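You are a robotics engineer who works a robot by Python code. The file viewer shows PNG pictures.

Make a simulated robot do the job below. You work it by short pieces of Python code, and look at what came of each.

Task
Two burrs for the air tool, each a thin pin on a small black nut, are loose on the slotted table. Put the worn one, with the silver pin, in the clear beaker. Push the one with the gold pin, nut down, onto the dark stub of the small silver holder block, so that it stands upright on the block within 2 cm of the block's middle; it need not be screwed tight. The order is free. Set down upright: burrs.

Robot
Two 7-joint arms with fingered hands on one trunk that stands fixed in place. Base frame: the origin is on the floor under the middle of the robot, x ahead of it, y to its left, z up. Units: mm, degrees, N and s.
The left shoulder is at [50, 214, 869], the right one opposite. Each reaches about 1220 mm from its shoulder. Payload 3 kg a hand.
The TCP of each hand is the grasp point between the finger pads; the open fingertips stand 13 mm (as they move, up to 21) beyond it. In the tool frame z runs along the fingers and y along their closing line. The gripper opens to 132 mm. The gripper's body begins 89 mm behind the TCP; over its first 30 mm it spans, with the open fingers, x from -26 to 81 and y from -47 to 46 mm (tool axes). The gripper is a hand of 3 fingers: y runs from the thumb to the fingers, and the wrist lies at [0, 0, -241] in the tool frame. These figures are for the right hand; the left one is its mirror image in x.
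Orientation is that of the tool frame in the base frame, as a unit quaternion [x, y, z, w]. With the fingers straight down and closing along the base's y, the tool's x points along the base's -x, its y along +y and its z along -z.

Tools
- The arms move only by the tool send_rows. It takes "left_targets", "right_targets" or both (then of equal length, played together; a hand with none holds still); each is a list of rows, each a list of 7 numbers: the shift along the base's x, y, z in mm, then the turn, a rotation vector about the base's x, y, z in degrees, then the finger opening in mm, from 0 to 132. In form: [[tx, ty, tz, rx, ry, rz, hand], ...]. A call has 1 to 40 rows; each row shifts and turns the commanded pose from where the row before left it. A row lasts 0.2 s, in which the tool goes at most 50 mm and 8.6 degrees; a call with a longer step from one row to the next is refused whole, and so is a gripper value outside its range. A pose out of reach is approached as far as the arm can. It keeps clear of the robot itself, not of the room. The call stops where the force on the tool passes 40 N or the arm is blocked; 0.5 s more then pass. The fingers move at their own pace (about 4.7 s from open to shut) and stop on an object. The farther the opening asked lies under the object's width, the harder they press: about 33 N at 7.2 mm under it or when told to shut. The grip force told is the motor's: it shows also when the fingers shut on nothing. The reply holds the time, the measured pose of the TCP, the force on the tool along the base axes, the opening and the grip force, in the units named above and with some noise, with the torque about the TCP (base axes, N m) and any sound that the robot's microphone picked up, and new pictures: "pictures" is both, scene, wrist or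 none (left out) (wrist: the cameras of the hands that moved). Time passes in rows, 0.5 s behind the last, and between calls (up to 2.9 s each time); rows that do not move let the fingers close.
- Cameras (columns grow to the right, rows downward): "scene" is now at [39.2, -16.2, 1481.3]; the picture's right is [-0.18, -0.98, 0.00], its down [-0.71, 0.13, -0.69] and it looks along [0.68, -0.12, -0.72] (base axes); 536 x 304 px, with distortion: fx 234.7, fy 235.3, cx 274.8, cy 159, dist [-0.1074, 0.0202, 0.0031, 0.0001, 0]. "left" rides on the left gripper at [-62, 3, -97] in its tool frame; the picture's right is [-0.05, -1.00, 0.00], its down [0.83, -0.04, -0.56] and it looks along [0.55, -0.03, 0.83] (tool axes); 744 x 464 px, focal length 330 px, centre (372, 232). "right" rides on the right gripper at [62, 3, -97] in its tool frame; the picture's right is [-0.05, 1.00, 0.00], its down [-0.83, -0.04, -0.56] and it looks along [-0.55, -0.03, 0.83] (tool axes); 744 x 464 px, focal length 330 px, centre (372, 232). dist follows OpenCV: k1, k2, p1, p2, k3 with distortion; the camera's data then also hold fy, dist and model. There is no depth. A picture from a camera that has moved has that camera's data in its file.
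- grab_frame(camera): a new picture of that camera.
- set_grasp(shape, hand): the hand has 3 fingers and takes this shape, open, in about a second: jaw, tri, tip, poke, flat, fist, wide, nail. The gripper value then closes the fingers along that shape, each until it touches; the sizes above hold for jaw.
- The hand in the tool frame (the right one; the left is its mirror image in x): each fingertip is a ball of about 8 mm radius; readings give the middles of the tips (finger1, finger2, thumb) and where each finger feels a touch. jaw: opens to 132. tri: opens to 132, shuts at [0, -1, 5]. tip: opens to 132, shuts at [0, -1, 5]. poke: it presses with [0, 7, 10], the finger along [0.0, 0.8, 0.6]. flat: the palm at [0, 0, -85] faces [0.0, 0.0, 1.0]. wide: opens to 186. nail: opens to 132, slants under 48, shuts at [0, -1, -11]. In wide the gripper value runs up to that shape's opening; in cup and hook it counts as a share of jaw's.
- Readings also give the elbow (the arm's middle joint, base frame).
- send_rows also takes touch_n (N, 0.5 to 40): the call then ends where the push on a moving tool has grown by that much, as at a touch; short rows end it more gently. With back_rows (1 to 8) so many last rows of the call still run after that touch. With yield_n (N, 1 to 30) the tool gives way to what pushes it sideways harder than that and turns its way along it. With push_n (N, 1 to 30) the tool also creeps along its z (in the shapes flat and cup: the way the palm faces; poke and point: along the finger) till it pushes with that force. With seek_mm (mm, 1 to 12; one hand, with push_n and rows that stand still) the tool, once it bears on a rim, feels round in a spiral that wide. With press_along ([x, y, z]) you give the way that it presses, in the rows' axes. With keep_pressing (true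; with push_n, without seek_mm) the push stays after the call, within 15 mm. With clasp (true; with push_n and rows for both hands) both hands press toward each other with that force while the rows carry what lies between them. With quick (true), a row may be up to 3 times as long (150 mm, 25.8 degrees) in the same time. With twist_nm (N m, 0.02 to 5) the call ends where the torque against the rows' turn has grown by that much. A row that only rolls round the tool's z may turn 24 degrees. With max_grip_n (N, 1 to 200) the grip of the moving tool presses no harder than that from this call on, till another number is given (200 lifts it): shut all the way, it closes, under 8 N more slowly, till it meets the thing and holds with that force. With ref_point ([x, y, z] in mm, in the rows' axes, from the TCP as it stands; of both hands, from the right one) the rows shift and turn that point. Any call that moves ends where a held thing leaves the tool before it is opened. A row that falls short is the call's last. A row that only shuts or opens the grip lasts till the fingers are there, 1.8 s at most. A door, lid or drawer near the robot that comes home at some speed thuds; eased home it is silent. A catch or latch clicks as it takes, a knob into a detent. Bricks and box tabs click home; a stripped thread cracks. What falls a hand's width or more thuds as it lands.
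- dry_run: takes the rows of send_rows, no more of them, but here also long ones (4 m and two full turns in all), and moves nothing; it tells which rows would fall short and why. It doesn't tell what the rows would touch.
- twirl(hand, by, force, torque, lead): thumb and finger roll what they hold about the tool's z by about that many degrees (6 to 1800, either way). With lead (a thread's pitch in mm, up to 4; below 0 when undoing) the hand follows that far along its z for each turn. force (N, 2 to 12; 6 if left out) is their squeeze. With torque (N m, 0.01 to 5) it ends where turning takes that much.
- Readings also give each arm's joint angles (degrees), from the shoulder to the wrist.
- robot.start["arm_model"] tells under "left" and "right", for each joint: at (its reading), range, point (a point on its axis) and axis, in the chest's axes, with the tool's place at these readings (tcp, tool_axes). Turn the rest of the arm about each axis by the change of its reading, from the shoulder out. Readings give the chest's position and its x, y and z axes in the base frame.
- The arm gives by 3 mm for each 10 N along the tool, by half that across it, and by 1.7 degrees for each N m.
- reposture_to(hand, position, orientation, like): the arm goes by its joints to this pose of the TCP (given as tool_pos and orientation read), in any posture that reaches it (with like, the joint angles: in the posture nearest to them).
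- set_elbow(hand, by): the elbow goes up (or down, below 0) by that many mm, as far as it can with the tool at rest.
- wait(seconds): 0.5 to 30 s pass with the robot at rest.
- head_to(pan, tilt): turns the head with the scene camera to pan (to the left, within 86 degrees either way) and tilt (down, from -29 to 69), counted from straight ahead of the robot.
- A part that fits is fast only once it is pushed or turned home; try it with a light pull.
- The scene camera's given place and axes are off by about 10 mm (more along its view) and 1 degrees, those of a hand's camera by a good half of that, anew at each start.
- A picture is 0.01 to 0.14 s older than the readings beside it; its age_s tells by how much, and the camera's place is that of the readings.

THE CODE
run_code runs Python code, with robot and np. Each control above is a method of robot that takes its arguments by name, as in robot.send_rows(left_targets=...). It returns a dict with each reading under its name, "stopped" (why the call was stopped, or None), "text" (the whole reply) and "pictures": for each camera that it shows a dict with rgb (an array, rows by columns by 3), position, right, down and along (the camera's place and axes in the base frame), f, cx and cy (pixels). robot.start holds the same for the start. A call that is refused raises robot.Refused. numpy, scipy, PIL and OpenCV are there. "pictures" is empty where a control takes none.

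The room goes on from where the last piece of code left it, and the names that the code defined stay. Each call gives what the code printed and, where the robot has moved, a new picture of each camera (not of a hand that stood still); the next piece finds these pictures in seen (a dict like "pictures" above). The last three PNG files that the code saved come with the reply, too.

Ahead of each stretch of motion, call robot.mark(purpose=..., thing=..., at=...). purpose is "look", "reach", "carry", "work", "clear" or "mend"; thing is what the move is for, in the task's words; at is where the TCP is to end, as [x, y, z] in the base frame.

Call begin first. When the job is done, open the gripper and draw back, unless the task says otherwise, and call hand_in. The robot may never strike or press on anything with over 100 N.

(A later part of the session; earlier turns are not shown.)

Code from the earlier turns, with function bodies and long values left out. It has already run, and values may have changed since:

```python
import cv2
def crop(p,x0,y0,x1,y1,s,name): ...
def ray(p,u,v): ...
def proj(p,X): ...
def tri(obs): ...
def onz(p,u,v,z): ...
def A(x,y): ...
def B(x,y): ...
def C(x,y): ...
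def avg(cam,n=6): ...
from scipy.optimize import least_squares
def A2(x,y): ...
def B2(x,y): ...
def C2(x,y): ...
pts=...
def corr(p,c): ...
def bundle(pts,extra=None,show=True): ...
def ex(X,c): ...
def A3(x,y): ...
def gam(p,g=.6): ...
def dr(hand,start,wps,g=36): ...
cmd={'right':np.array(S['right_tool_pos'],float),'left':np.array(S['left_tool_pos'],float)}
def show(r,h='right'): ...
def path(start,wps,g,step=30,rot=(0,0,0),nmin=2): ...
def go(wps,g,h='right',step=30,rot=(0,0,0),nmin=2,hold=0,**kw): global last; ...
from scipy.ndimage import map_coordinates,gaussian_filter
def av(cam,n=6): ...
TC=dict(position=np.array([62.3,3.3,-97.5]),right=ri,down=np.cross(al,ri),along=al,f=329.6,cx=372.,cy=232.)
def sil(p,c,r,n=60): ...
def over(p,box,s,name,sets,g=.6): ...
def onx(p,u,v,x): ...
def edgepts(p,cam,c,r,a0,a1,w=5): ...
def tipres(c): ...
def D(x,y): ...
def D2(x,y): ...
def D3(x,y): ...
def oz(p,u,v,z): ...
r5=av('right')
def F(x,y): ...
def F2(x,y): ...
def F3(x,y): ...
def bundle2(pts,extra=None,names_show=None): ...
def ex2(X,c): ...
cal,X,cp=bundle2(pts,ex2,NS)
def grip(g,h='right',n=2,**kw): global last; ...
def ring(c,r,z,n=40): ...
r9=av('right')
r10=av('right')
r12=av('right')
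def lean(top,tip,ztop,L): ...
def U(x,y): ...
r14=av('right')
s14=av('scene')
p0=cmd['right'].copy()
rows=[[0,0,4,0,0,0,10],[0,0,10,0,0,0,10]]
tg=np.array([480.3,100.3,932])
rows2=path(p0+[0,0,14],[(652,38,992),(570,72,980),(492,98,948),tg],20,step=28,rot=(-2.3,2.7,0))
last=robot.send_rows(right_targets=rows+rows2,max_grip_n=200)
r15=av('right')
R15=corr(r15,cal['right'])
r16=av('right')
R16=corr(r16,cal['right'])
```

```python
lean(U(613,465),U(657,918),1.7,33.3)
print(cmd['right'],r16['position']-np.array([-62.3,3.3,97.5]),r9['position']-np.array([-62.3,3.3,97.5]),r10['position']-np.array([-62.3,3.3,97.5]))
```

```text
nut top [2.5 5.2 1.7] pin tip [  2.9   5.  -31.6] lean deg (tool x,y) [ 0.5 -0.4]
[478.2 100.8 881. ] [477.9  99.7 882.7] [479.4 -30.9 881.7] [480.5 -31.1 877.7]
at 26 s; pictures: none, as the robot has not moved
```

```python
go([(478.2,102.1,876.7)],20,step=2.5,touch_n=2)
grip(0,n=3,max_grip_n=7.5)
r17=av('right')
crop(gam(r17,.5),310,150,470,310,7,'a.png')
```

```text
stopped: None t 26.9
right_tool_pos: [477.4, 102.4, 876.0]
right_orientation: [0.0, 1.0, 0.001, 0.001]
right_force: [-0.6, 0.4, 1.1]
right_wrist_torque: [0.01, 0.0, -0.01]
right_finger_gap: 18.6
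right_finger_force: 0.1
right_shape: tip
right_fingertips: [[11.7, 18.2, 4.8], [-11.1, 16.5, 5.3], [-0.3, -18.7, 4.9]]
right_joint angles: [-27.2, 9.2, -11.4, 24.7, 25.1, 18.1, -66.9]
right_elbow: [307.7, 29.7, 1333.9]
right joints allow a turn about the tool's z of: [250.0, -140.0]
stopped: None t 28.5
right_tool_pos: [477.3, 102.3, 876.0]
right_orientation: [0.0, 1.0, 0.001, 0.001]
right_force: [0.6, 1.0, -0.1]
right_mean force: [0.18, 0.11, -0.03]
right_wrist_torque: [-0.01, 0.01, -0.02]
right_finger_gap: 1.4
right_finger_force: 5.0
right_shape: tip
right_fingertips: [[13.0, 8.4, 4.8], [-12.3, 9.7, 6.8], [0.1, -10.3, 3.9]]
right_touch: [[5.2, 4.9, 4.8], [-6.8, 5.6, 5.5], [0.0, -4.0, 4.1]]
right_joint angles: [-27.2, 9.2, -11.4, 24.7, 25.1, 18.1, -66.9]
right_elbow: [307.7, 29.7, 1333.9]
right joints allow a turn about the tool's z of: [250.0, -140.0]
at 29 s; pictures: scene, right, a.png
```

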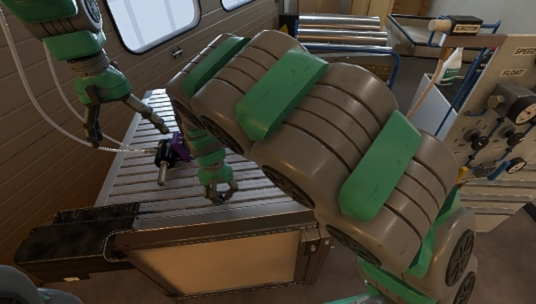

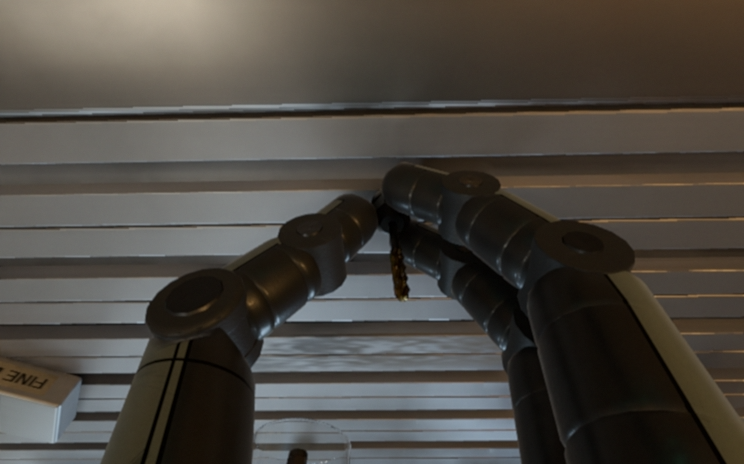

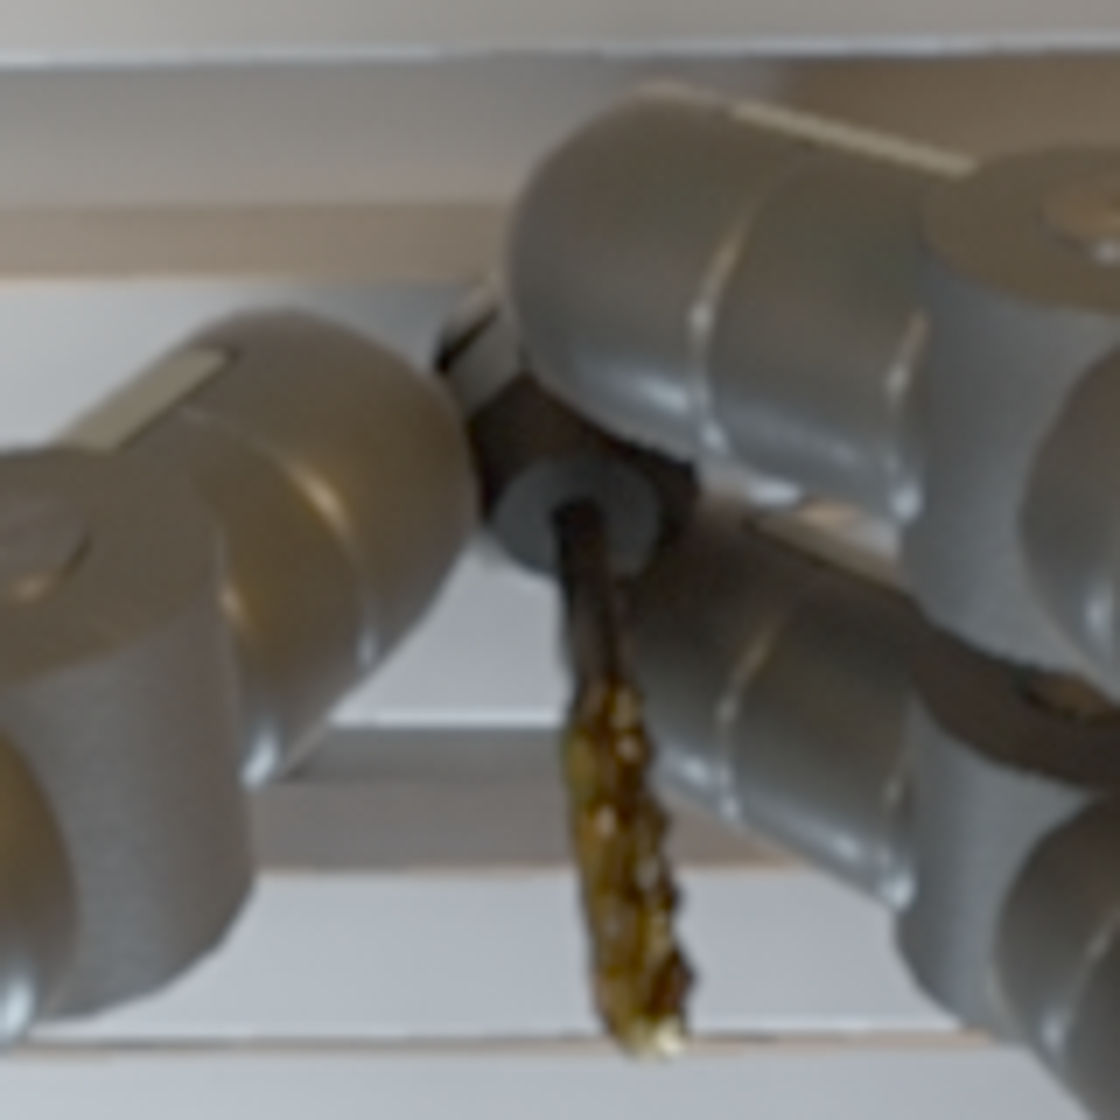

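```python
crop(gam(r15,.5),0,260,130,370,9,'a.png')
def G(x,y):return (r12,20+x/6-.5,y/6-.5)
pts['stub']=[B(205,614),D3(413,648),G(476,111)]
pts['b1'].append(G(975,78));pts['b2'].append(G(872,552));pts['b3'].append(G(106,158))
cal2,X2,cp2=bundle2(pts,ex2,['stub','b1','b2','b3','b4','gn'])
print('block middle',np.mean([X2[k] for k in ['b1','b2','b3','b4']],0))
print('r17 tcp',r17['position']-np.array([-62.3,3.3,97.5]))
lean(U(576,518),U(650,1028),-2.5,33.3)
Rq=cp2[id(r12)];st=X2['stub']
over(r12,(70,0,140,50),14,'b.png',[[proj(Rq,q) for q in ring(st[:2],4.5,z)] for z in [st[2],st[2]-7]])
```

```text
cost 46.49523524912813 261 right [-2.82 -0.81  1.31 -0.47 -0.42 -0.01] [1.13 0.65 1.32 0.19 0.14 0.15]
gn [477.9 104.3 870.1] [0.9 1.3 1.7]
stub [ 583.1 -118.   888.2] [1.1 1.2 1.6]
b1 [582.8 -76.4 880.4] [1.  1.1 1.4]
b2 [ 622.5 -102.8  880.4] [1.1 1.2 1.5]
b3 [ 584.6 -159.9  880.5] [1.2 1.2 1.5]
b4 [ 543.3 -131.9  880.4] [1.2 1.2 1.5]
block middle [ 583.32911201 -117.74989852  880.41695244]
r17 tcp [477.4 100.9 877.6]
nut top [ 2.2  3.2 -2.5] pin tip [  1.3   4.5 -35.8] lean deg (tool x,y) [-1.5  2.2]
at 29 s; pictures: a.png, b.png
```

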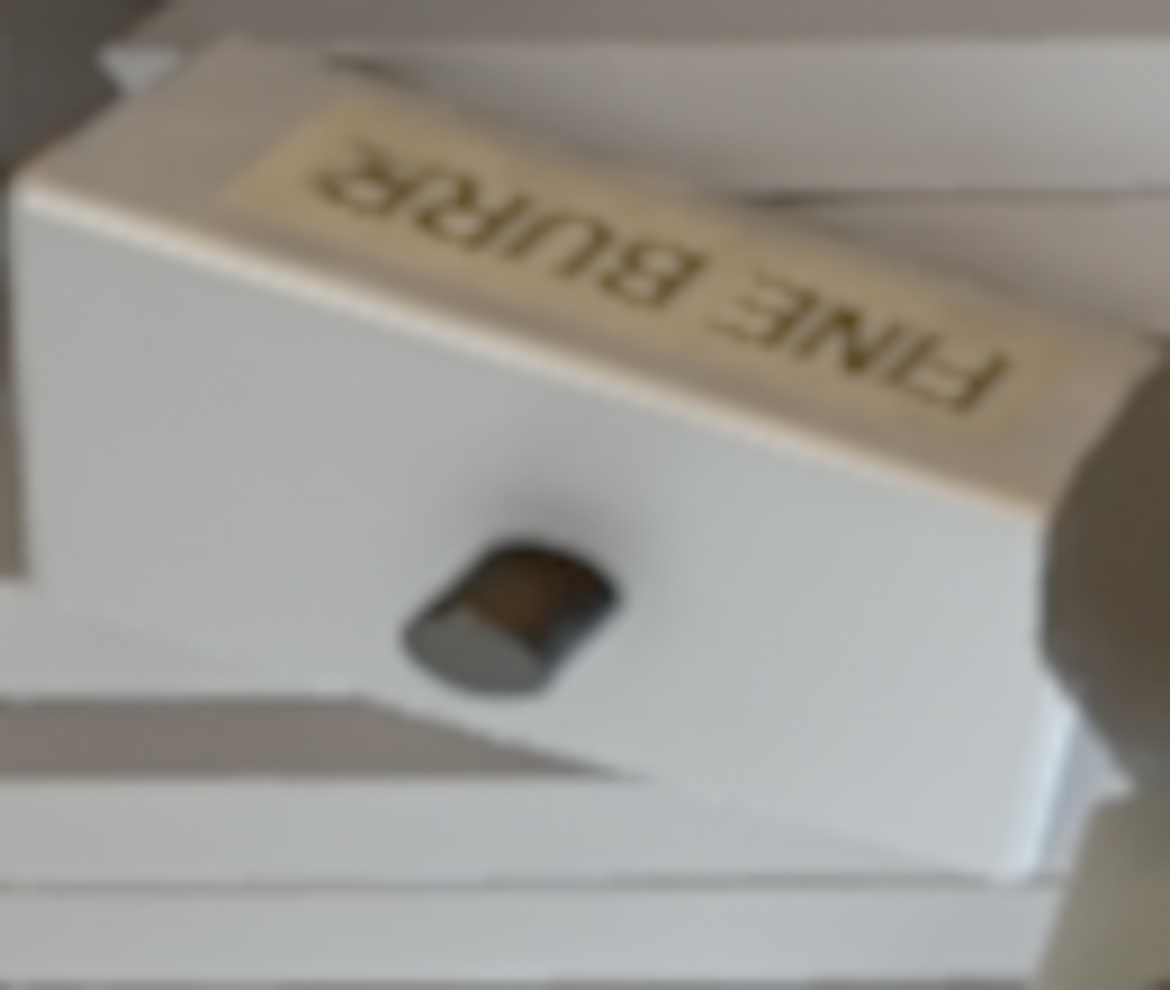

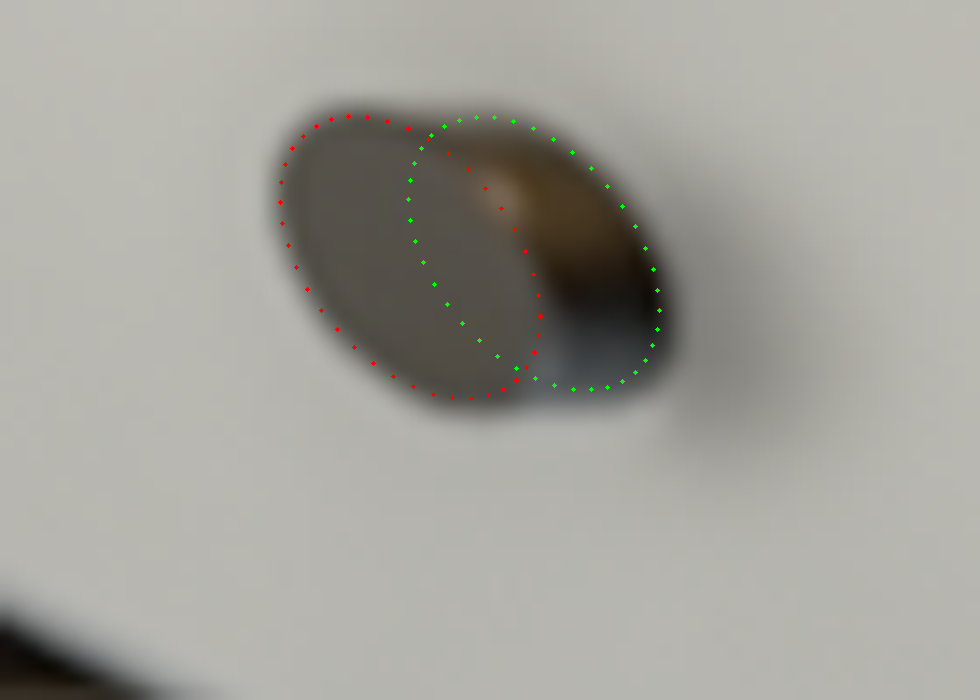

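```python
cal,X,cp=cal2,X2,cp2;T1=corr(TC,cal['right'])
robot.mark(purpose='carry',thing='burr with the gold pin',at=[585,-121,893])
p0=cmd['right'].copy();tg=np.array([584.5,-121,938])
rows=[[0,0,4,0,0,0,0],[0,0,9,0,0,0,0]]+path(p0+[0,0,13],[(488,82,925),(545,-40,945),tg],0,step=28,rot=(2.2,-1.5,0))+[[0,0,0,0,0,0,0]]
last=robot.send_rows(right_targets=rows);show(last);cmd['right']=tg
r18=av('right');R18=corr(r18,cal['right']);last18=last
over(r18,(290,80,490,230),6,'a.png',[[proj(R18,q) for q in ring(st[:2],4.8,z,20)] for z in [st[2],st[2]-7.7]]+[[proj(R18,X[k]) for k in ['b1','b2','b3','b4']]])
crop(gam(r18,.5),310,150,470,310,7,'b.png')
```

```text
stopped: None t 31.7
right_tool_pos: [582.8, -121.0, 939.1]
right_orientation: [0.0, 1.0, 0.019, 0.012]
right_force: [-0.2, 0.4, -0.5]
right_wrist_torque: [0.02, 0.0, 0.01]
right_finger_gap: 1.4
right_finger_force: 7.6
right_shape: tip
right_fingertips: [[11.2, 7.3, 5.3], [-11.5, 9.5, 6.1], [0.1, -10.3, 3.9]]
right_touch: [[5.5, 5.0, 5.4], [-7.3, 5.8, 5.3], [0.3, -3.8, 4.0]]
right_joint angles: [-5.4, 8.3, -3.3, 23.4, 9.4, 20.1, -86.4]
right_elbow: [377.0, -150.8, 1374.6]
right joints allow a turn about the tool's z of: [280.0, -110.0]
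at 32 s; pictures: scene, right, a.png, b.png
```

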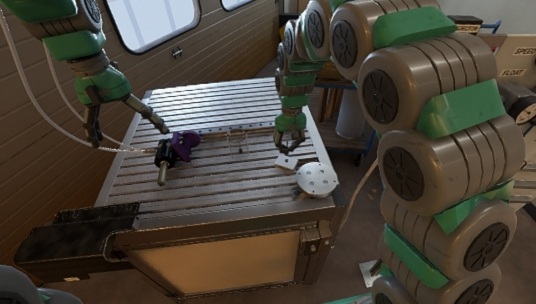

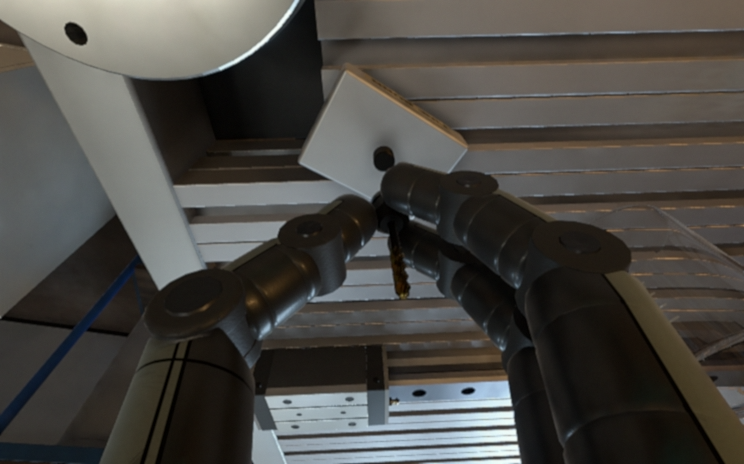

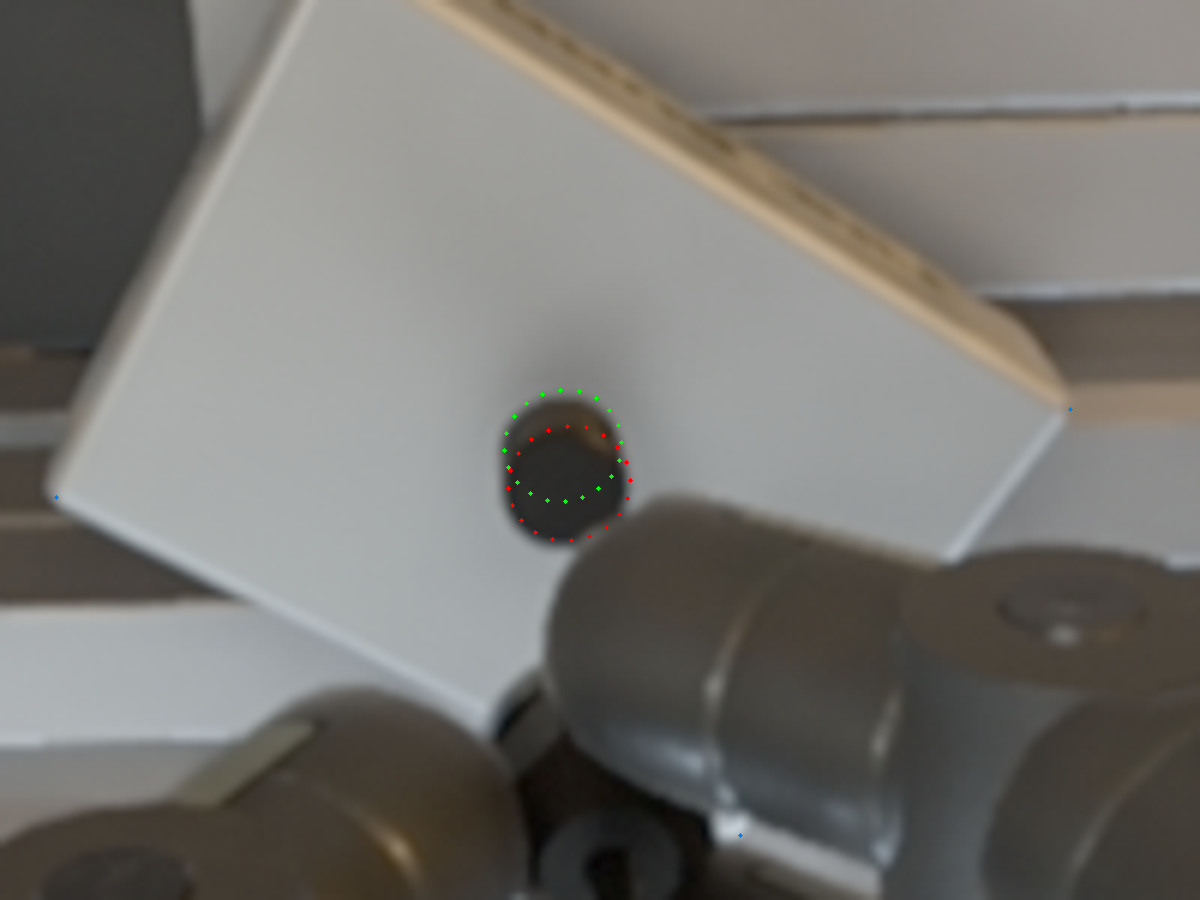

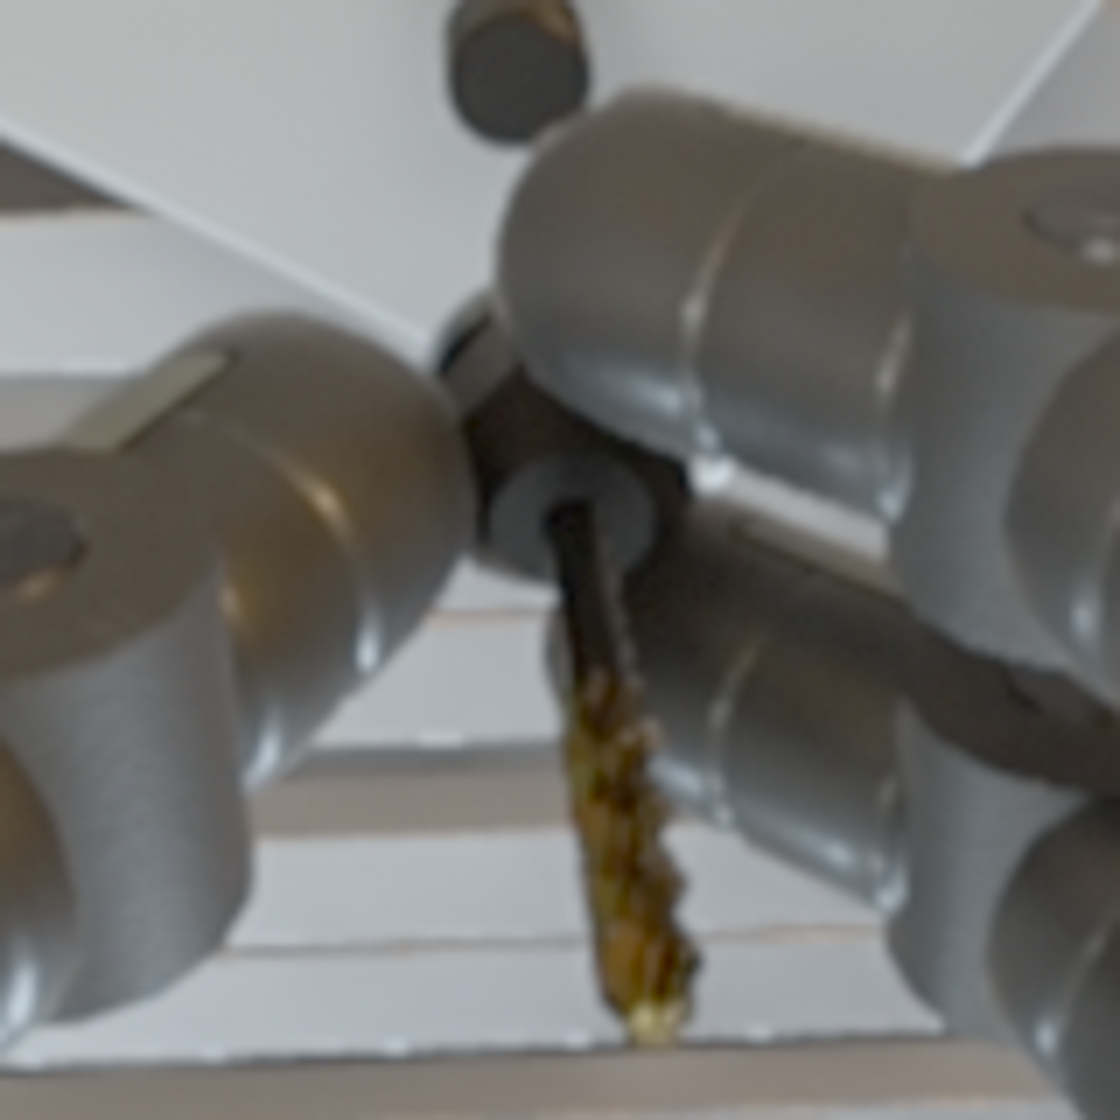

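```python
cr=lambda p:corr(p,cal['right'])
print('nut top',tri([(cp[id(r5)],*F2(475,368)[1:]),(cr(r16),*U(613,465)),(cr(r15),310+557/7-.5,100+388/7-.5)]))
print('pin tip',tri([(cp[id(r5)],*F2(1078,635)[1:]),(cr(r16),*U(657,918)),(cr(r15),310+576/7-.5,100+597/7-.5)]))
R17=cr(r17);nt=oz(R17,*U(576,518),878.5);dist=np.linalg.norm(nt-R17['position']);print(nt,dist)
R16=cr(r16);a=oz(R16,*U(613,465),878.5);o,d=ray(R16,*U(657,918));Lp=(o+d*(a[0]-o[0])/d[0])[2]-878.5;print('pin len',Lp)
def held(R,top,tip):
    o,d=ray(R,*top);a=o+d*dist;o,d=ray(R,*tip)
    b=(o-a)@d;t=-b-np.sqrt(b*b-((o-a)@(o-a)-Lp*Lp));v=(o+d*t-a)/Lp
    print('nut top',a.round(1),'bottom',(a-14*v).round(1),'lean',np.degrees(v[:2]).round(1));return a-14*v,v
nb,v=held(R18,U(571,516),U(656,1018))
s18=oz(R18,290+565/6-.5,80+489/6-.5,st[2]);print('stub',s18,'offset',s18-nb)
over(r18,(350,170,430,250),12,'a.png',[[proj(R18,q) for q in ring(nb[:2],6.6,nb[2])],[proj(R18,q) for q in ring((nb+14*v)[:2],4,nb[2]+14)]],g=.45)
over(r16,(350,170,430,250),12,'b.png',[[proj(R16,q) for q in ring(a[:2],6.6,864.5)],[proj(R16,q) for q in ring(a[:2],4,878.5)]],g=.45)
```

```text
nut top (array([477.5, 105.1, 877.3]), [0.8, 0.3, 1.1])
pin tip (array([477.3, 104.8, 910.6]), [0.7, 0.9, 1.4])
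[476.55756386 104.14777644 878.5       ] 113.2786895519247
pin len 33.60695168907853
nut top [ 583.5 -119.2  940.8] bottom [ 583.6 -119.4  926.8] lean [-0.1  0.7]
stub [ 583.49772358 -118.36499383  888.18824216] offset [ -0.07312877   0.98798422 -38.65882042]
at 32 s; pictures: a.png, b.png
```

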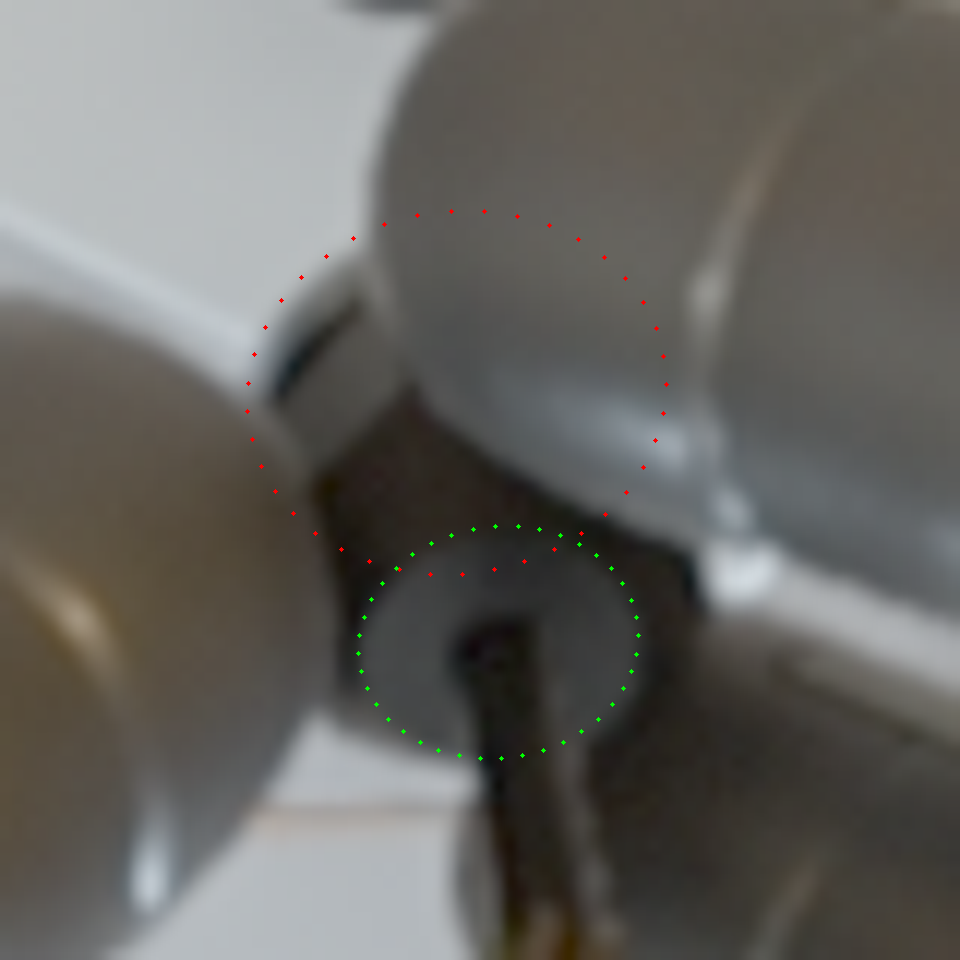

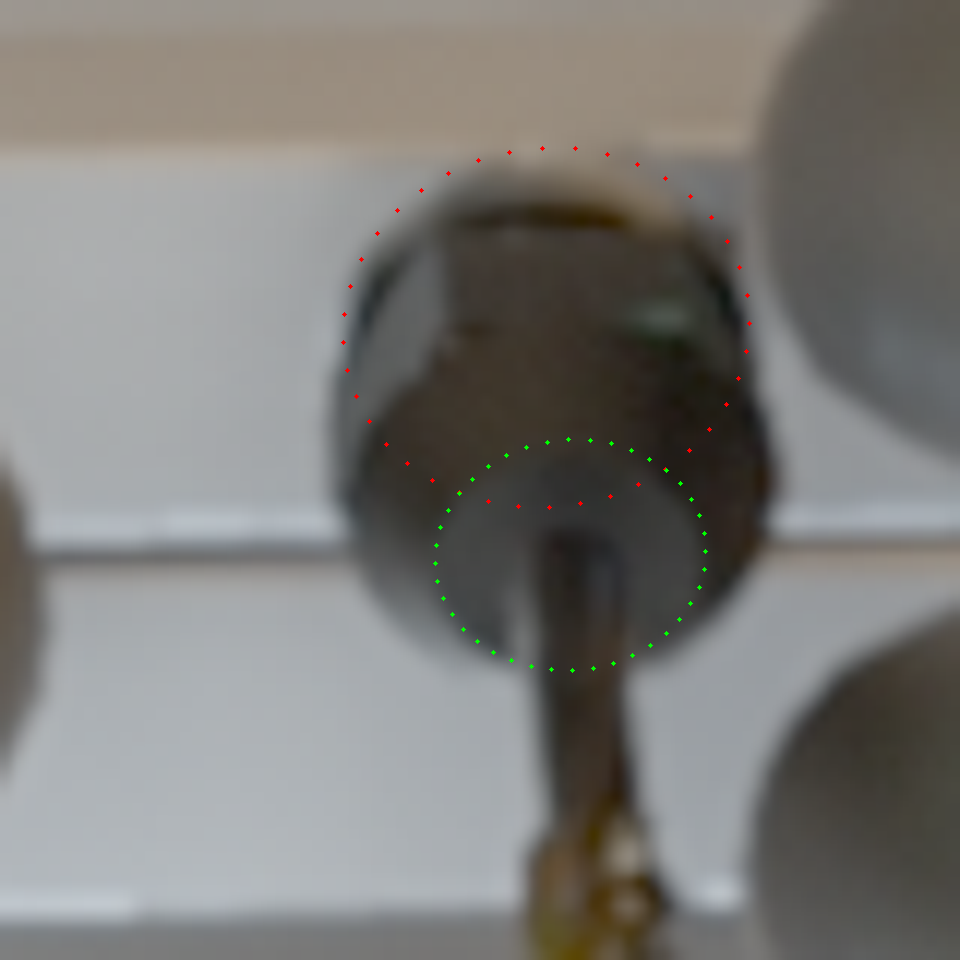

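```python
go([cmd['right']+[-.4,1.0,-35]],0,step=12,rot=(.6,0,0),hold=1)
r19=av('right');R19=cr(r19)
over(r19,(255,65,515,275),5,'a.png',[[proj(R19,q) for q in ring(s18[:2],4.8,z,20)] for z in [st[2],st[2]-7.7]]+[[proj(R19,X[k]) for k in ['b1','b2','b3','b4']]])
over(r18,(255,45,515,255),5,'c.png',[])
crop(gam(r19,.5),310,150,470,310,7,'b.png')
```

```text
stopped: None t 32.9
right_tool_pos: [582.6, -120.7, 903.7]
right_orientation: [-0.002, 1.0, 0.025, 0.012]
right_force: [-0.1, 0.6, 1.9]
right_wrist_torque: [0.06, 0.02, -0.03]
right_finger_gap: 1.4
right_finger_force: 7.6
right_shape: tip
right_fingertips: [[11.2, 7.3, 5.3], [-11.5, 9.5, 6.1], [0.2, -10.3, 3.8]]
right_touch: [[6.7, 4.0, 4.7], [-6.8, 5.8, 5.8], [0.0, -4.0, 4.1]]
right_joint angles: [-6.1, 8.9, -2.8, 24.4, 9.2, 18.0, -86.8]
right_elbow: [386.8, -152.7, 1356.0]
right joints allow a turn about the tool's z of: [280.0, -110.0]
at 33 s; pictures: scene, right, a.png, c.png, b.png
```

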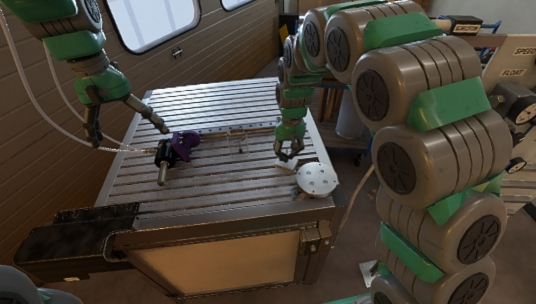

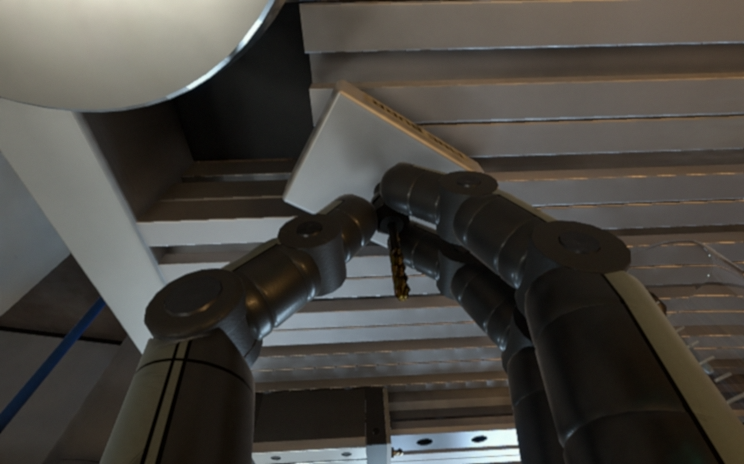

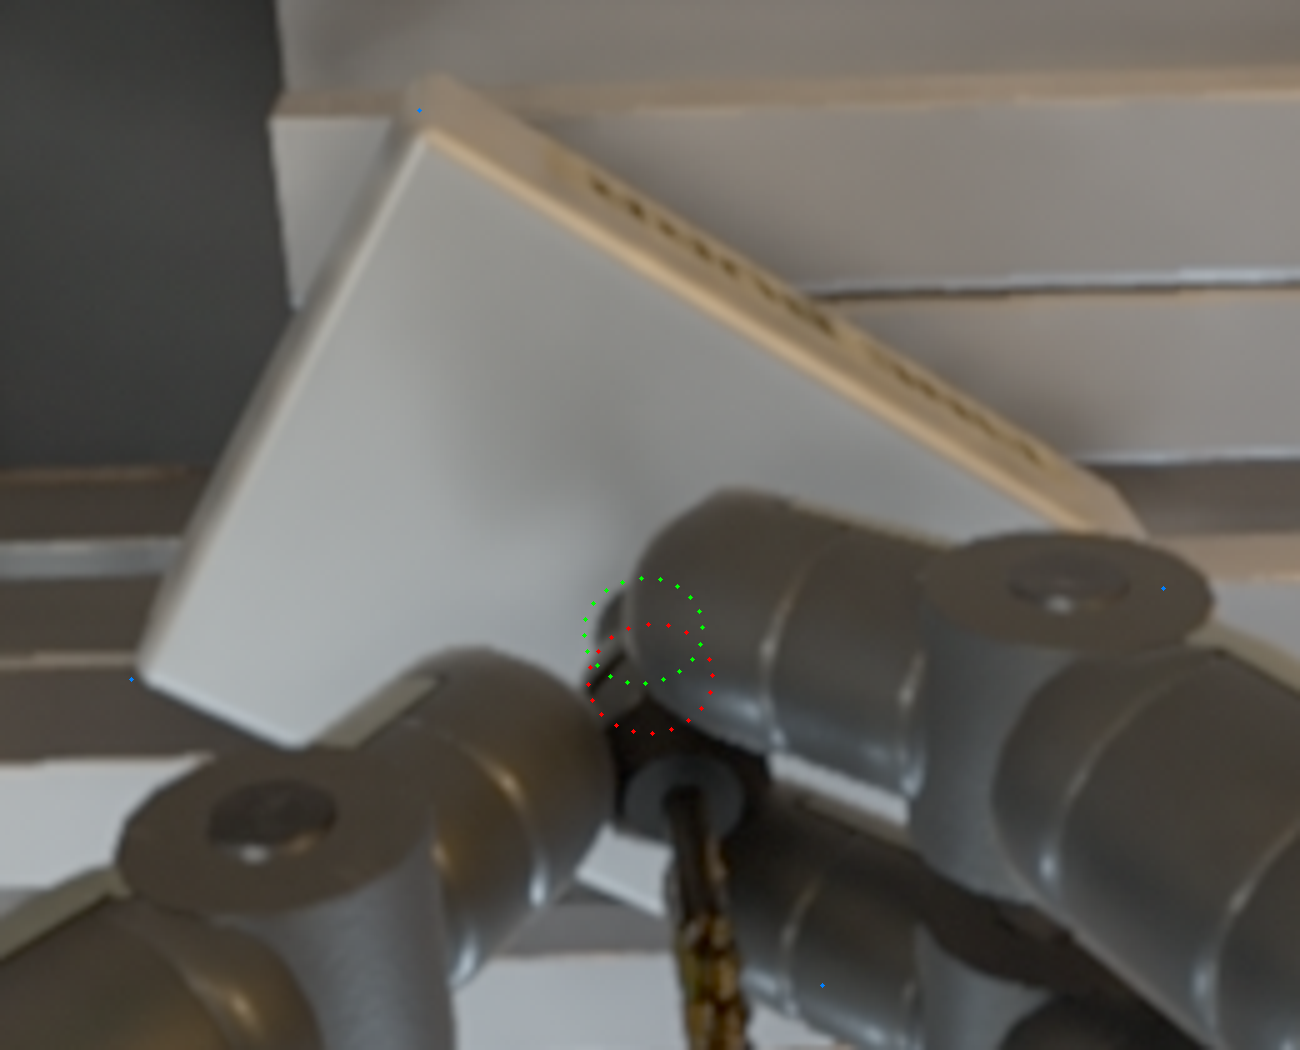

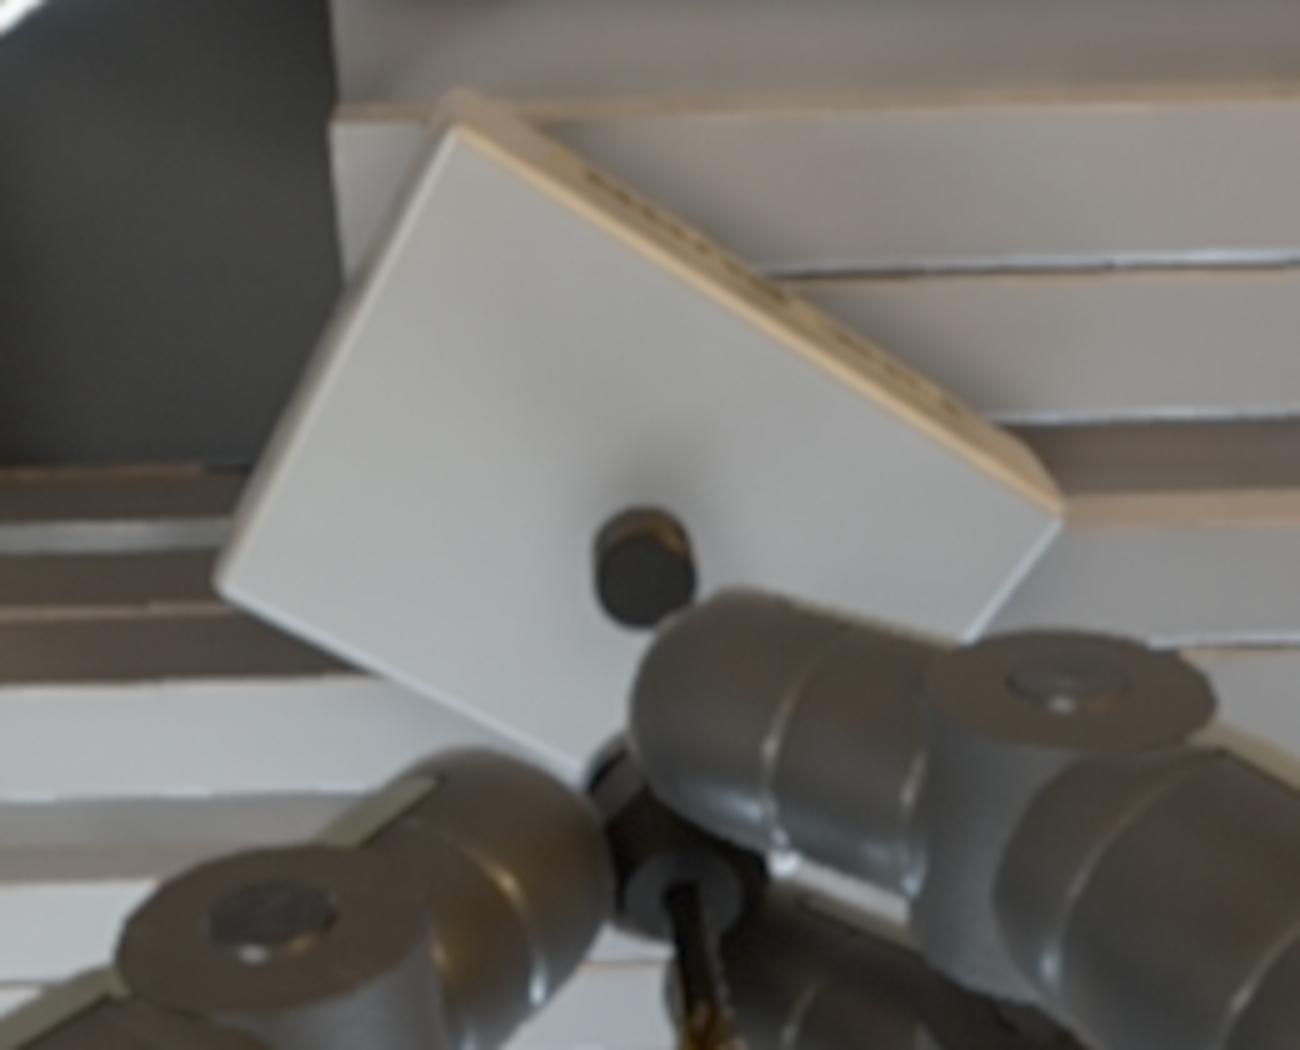

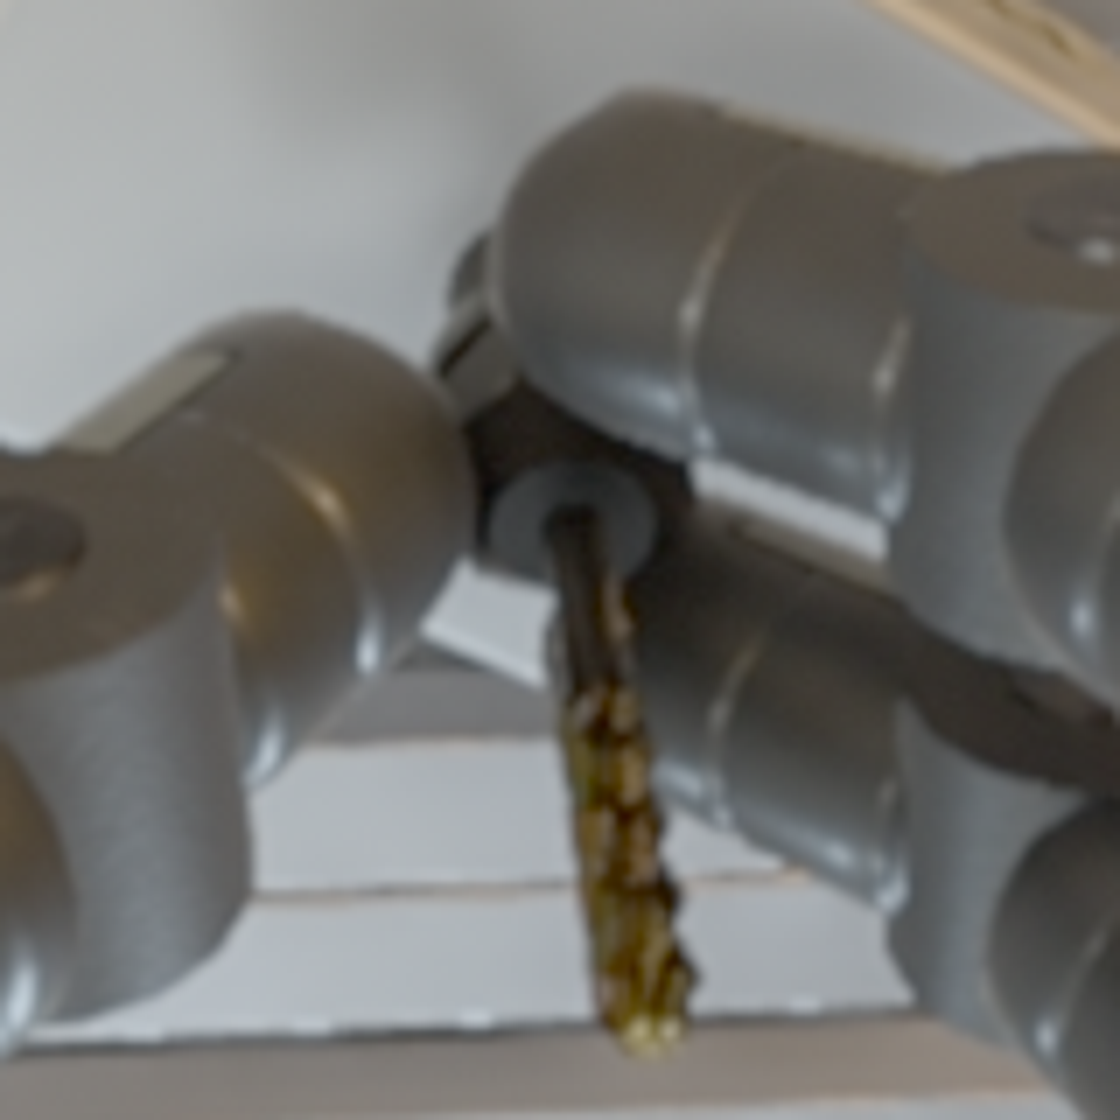

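```python
def projN(p,Xs):
    d=Xs-p['position'];z=d@p['along']
    return np.c_[p['cx']+p['f']*(d@p['right'])/z,p['cy']+p['f']*(d@p['down'])/z]
def feat(p,s):
    g=np.log(np.asarray(p['rgb'],float).mean(2)+10);return gaussian_filter(g,s)-gaussian_filter(g,3*s)
def polypts(R,poly,z):
    m=np.zeros((464,744),np.uint8);cv2.fillPoly(m,[np.array([[255+x/5,45+y/5] for x,y in poly]).round().astype(np.int32)],1)
    v,u=np.nonzero(m);return np.array([oz(R,a,b,z) for a,b in zip(u,v)])
W=np.vstack([polypts(R18,[(450,115),(475,160),(250,585),(205,580)],880.2),polypts(R18,[(460,115),(900,385),(880,425),(450,165)],880.2),polypts(R18,[(225,565),(330,625),(310,660),(205,610)],880.2),
 polypts(R18,[(305,105),(410,105),(340,270),(315,270)],864.5),polypts(R18,[(620,90),(1500,70),(1500,290),(860,295)],864.5)])
def reg(Rn):
    f0=feat(R18,1);q=projN(R18,W);a=map_coordinates(f0,q.T[::-1],order=1)
    k=np.linalg.norm(W.mean(0)-R18['position'])/np.linalg.norm(W.mean(0)-Rn['position']);f1=feat(Rn,k)
    def mk(x):
        p=corr(Rn,np.r_[0,0,0,x[3:]]);p['position']=Rn['position']+x[:3];return p
    def res(x):
        q=projN(mk(x),W);return np.r_[(map_coordinates(f1,q.T[::-1],order=1)-a)/.15,x[3:]/.12]
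    best=min([least_squares(res,np.r_[x0,0,0,0],diff_step=None,x_scale=[1,1,1,.2,.2,.2]) for x0 in [(0,0,0),(-1,-1,1),(1,0,0),(-1,0,0),(0,1,0),(0,-1,0)]],key=lambda s:s.cost)
    print('reg',best.x.round(2),'rms',(best.fun[:-3].std()*.15).round(4),a.std().round(4));return mk(best.x)
Q19=reg(R19);print('moved',(Q19['position']-R18['position']).round(1))
nb,v=held(Q19,U(572,522),U(648,1028));print('offset',(s18-nb).round(1))
over(r19,(350,170,430,250),12,'a.png',[[proj(Q19,q) for q in ring(nb[:2],6.5,nb[2])],[proj(Q19,q) for q in ring(s18[:2],4.8,880.5)]],g=.45)
```

```text
reg [ 0.08 -1.15  1.01  0.18  0.1  -0.08] rms 0.023 0.0702
moved [ -0.6  -0.  -35.6]
nut top [ 583.1 -118.2  905.5] bottom [ 583.2 -118.2  891.5] lean [-0.  -0.4]
offset [ 0.3 -0.2 -3.3]
at 33 s; pictures: a.png
```

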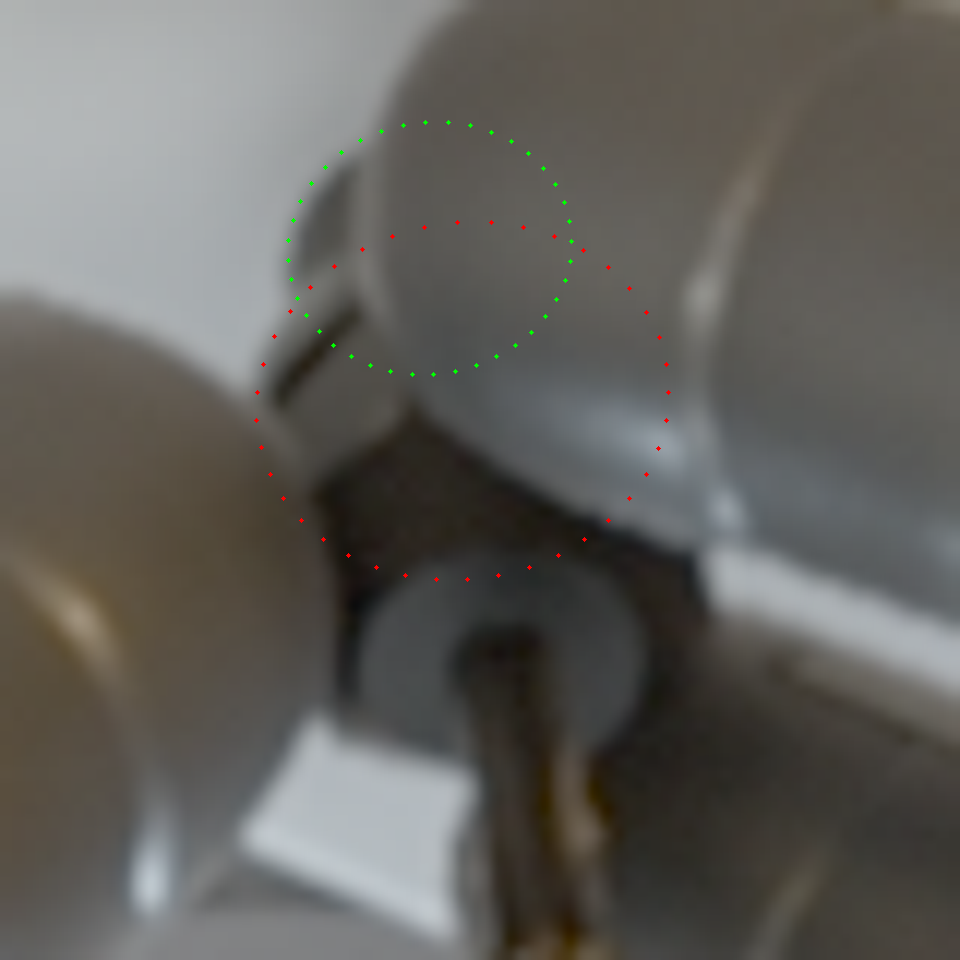

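```python
robot.mark(purpose='work',thing='burr with the gold pin',at=[583,-121,893])
last=robot.send_rows(right_targets=[[0,0,-1.2,0,0,0,0]]*10,touch_n=3);show(last)
r20=av('right');Q20=reg(cr(r20));print('moved',(Q20['position']-Q19['position']).round(1))
crop(gam(r20,.5),310,150,470,310,7,'b.png')
```

```text
stopped: stopped in row 3 (right hand): the force on the tool changed by as much as was asked; the commanded pose now lies on the row's line, as far along as the tool got t 33.9
right_tool_pos: [582.7, -120.7, 903.4]
right_orientation: [-0.001, 1.0, 0.024, 0.014]
right_force: [1.1, 0.3, 1.0]
right_wrist_torque: [0.02, 0.03, -0.02]
right_finger_gap: 2.0
right_finger_force: 7.5
right_shape: tip
right_fingertips: [[11.2, 7.3, 5.3], [-11.5, 9.5, 6.1], [0.2, -10.3, 3.8]]
right_touch: [[5.3, 3.9, 5.0], [-6.6, 5.8, 5.5], [-0.3, -3.9, 3.9]]
right_joint angles: [-6.1, 8.9, -2.8, 24.4, 9.1, 18.0, -86.8]
right_elbow: [386.8, -152.7, 1356.0]
right joints allow a turn about the tool's z of: [280.0, -110.0]
stopped in row 3 (right hand): the force on the tool changed by as much as was asked; the commanded pose now lies on the row's line, as far along as the tool got
reg [ 0.1  -1.24  1.32  0.2   0.08 -0.08] rms 0.0224 0.0702
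moved [ 0.  -0.1  0.1]
at 34 s; pictures: scene, b.png
```

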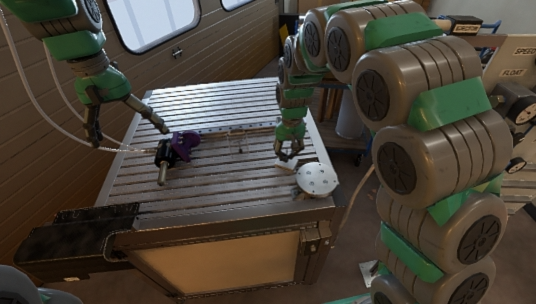

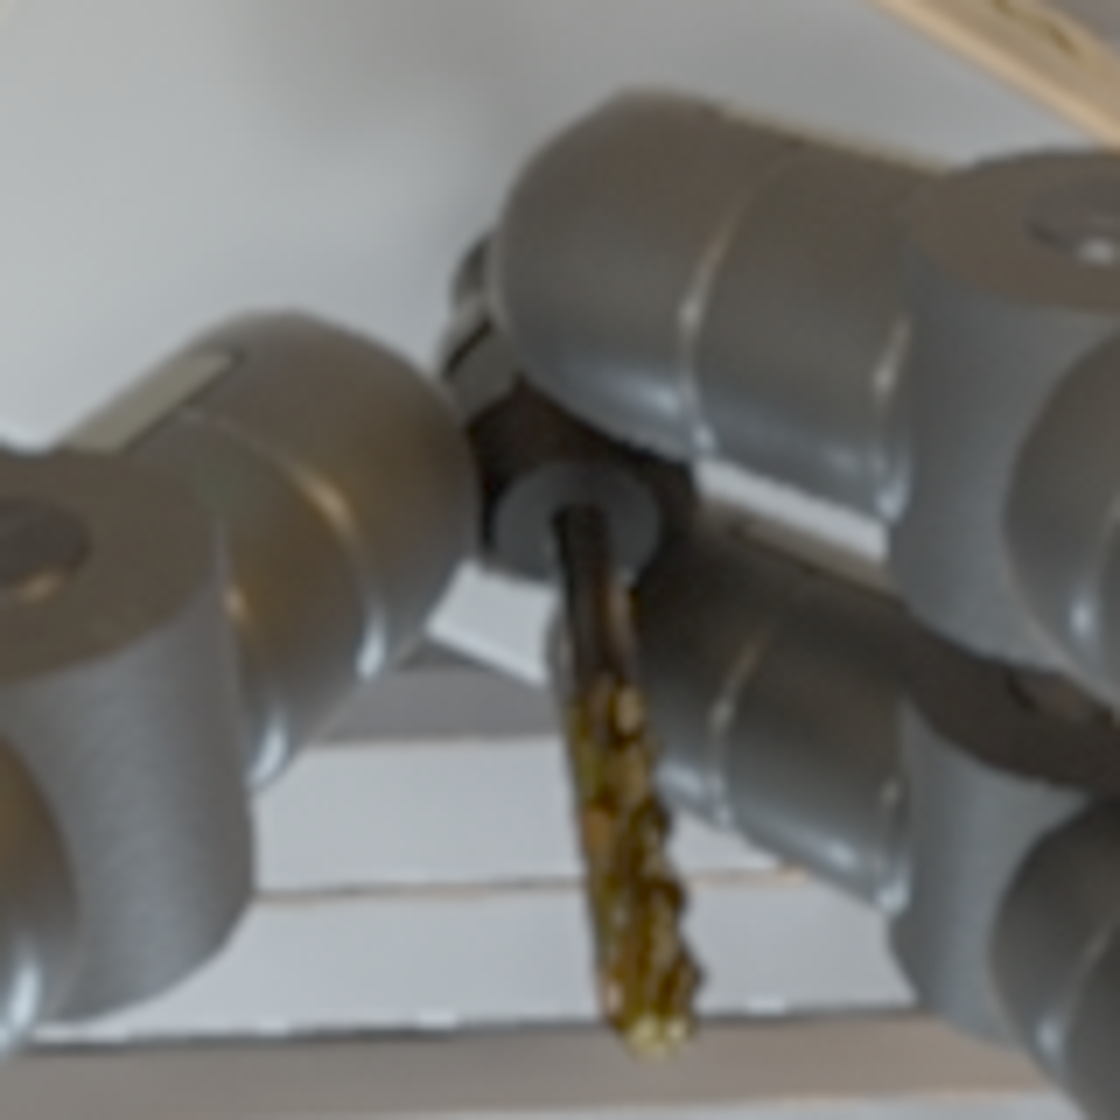

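```python
Rq=cp[id(r12)]
for k,q in [('b2',(957,525)),('b1',(1062,75))]:
    o,d=ray(Rq,*G(*q)[1:]);t=((X[k]-o)[:2]@d[:2])/(d[:2]@d[:2]);print(k,'foot',(o+d*t).round(1),X[k].round(1))
nb,v=held(Q20,U(577,523),U(655,1029))
pb=proj(Q20,nb);nb2=oz(Q20,*pb,s18[2]);print('nut bottom at contact height',nb2.round(1),'offset',(s18-nb2).round(1))
over(r20,(350,170,430,250),12,'a.png',[[proj(Q20,q) for q in ring(nb2[:2],6.5,nb2[2])],[proj(Q20,q) for q in ring(s18[:2],4.7,880.4)],[proj(Q20,q) for q in ring(s18[:2],4.7,s18[2])]],g=.45)
over(r18,(350,130,430,210),12,'b.png',[[],[proj(R18,q) for q in ring(s18[:2],4.7,880.4)],[proj(R18,q) for q in ring(s18[:2],4.7,s18[2])]],g=.45)
```

```text
b2 foot [ 622.8 -102.7  862.8] [ 622.5 -102.8  880.4]
b1 foot [582.9 -76.4 862.9] [582.8 -76.4 880.4]
nut top [ 583.2 -118.2  905.6] bottom [ 583.2 -118.1  891.6] lean [-0.  -0.3]
nut bottom at contact height [ 585.3 -117.9  888.2] offset [-1.8 -0.5  0. ]
at 34 s; pictures: a.png, b.png
```

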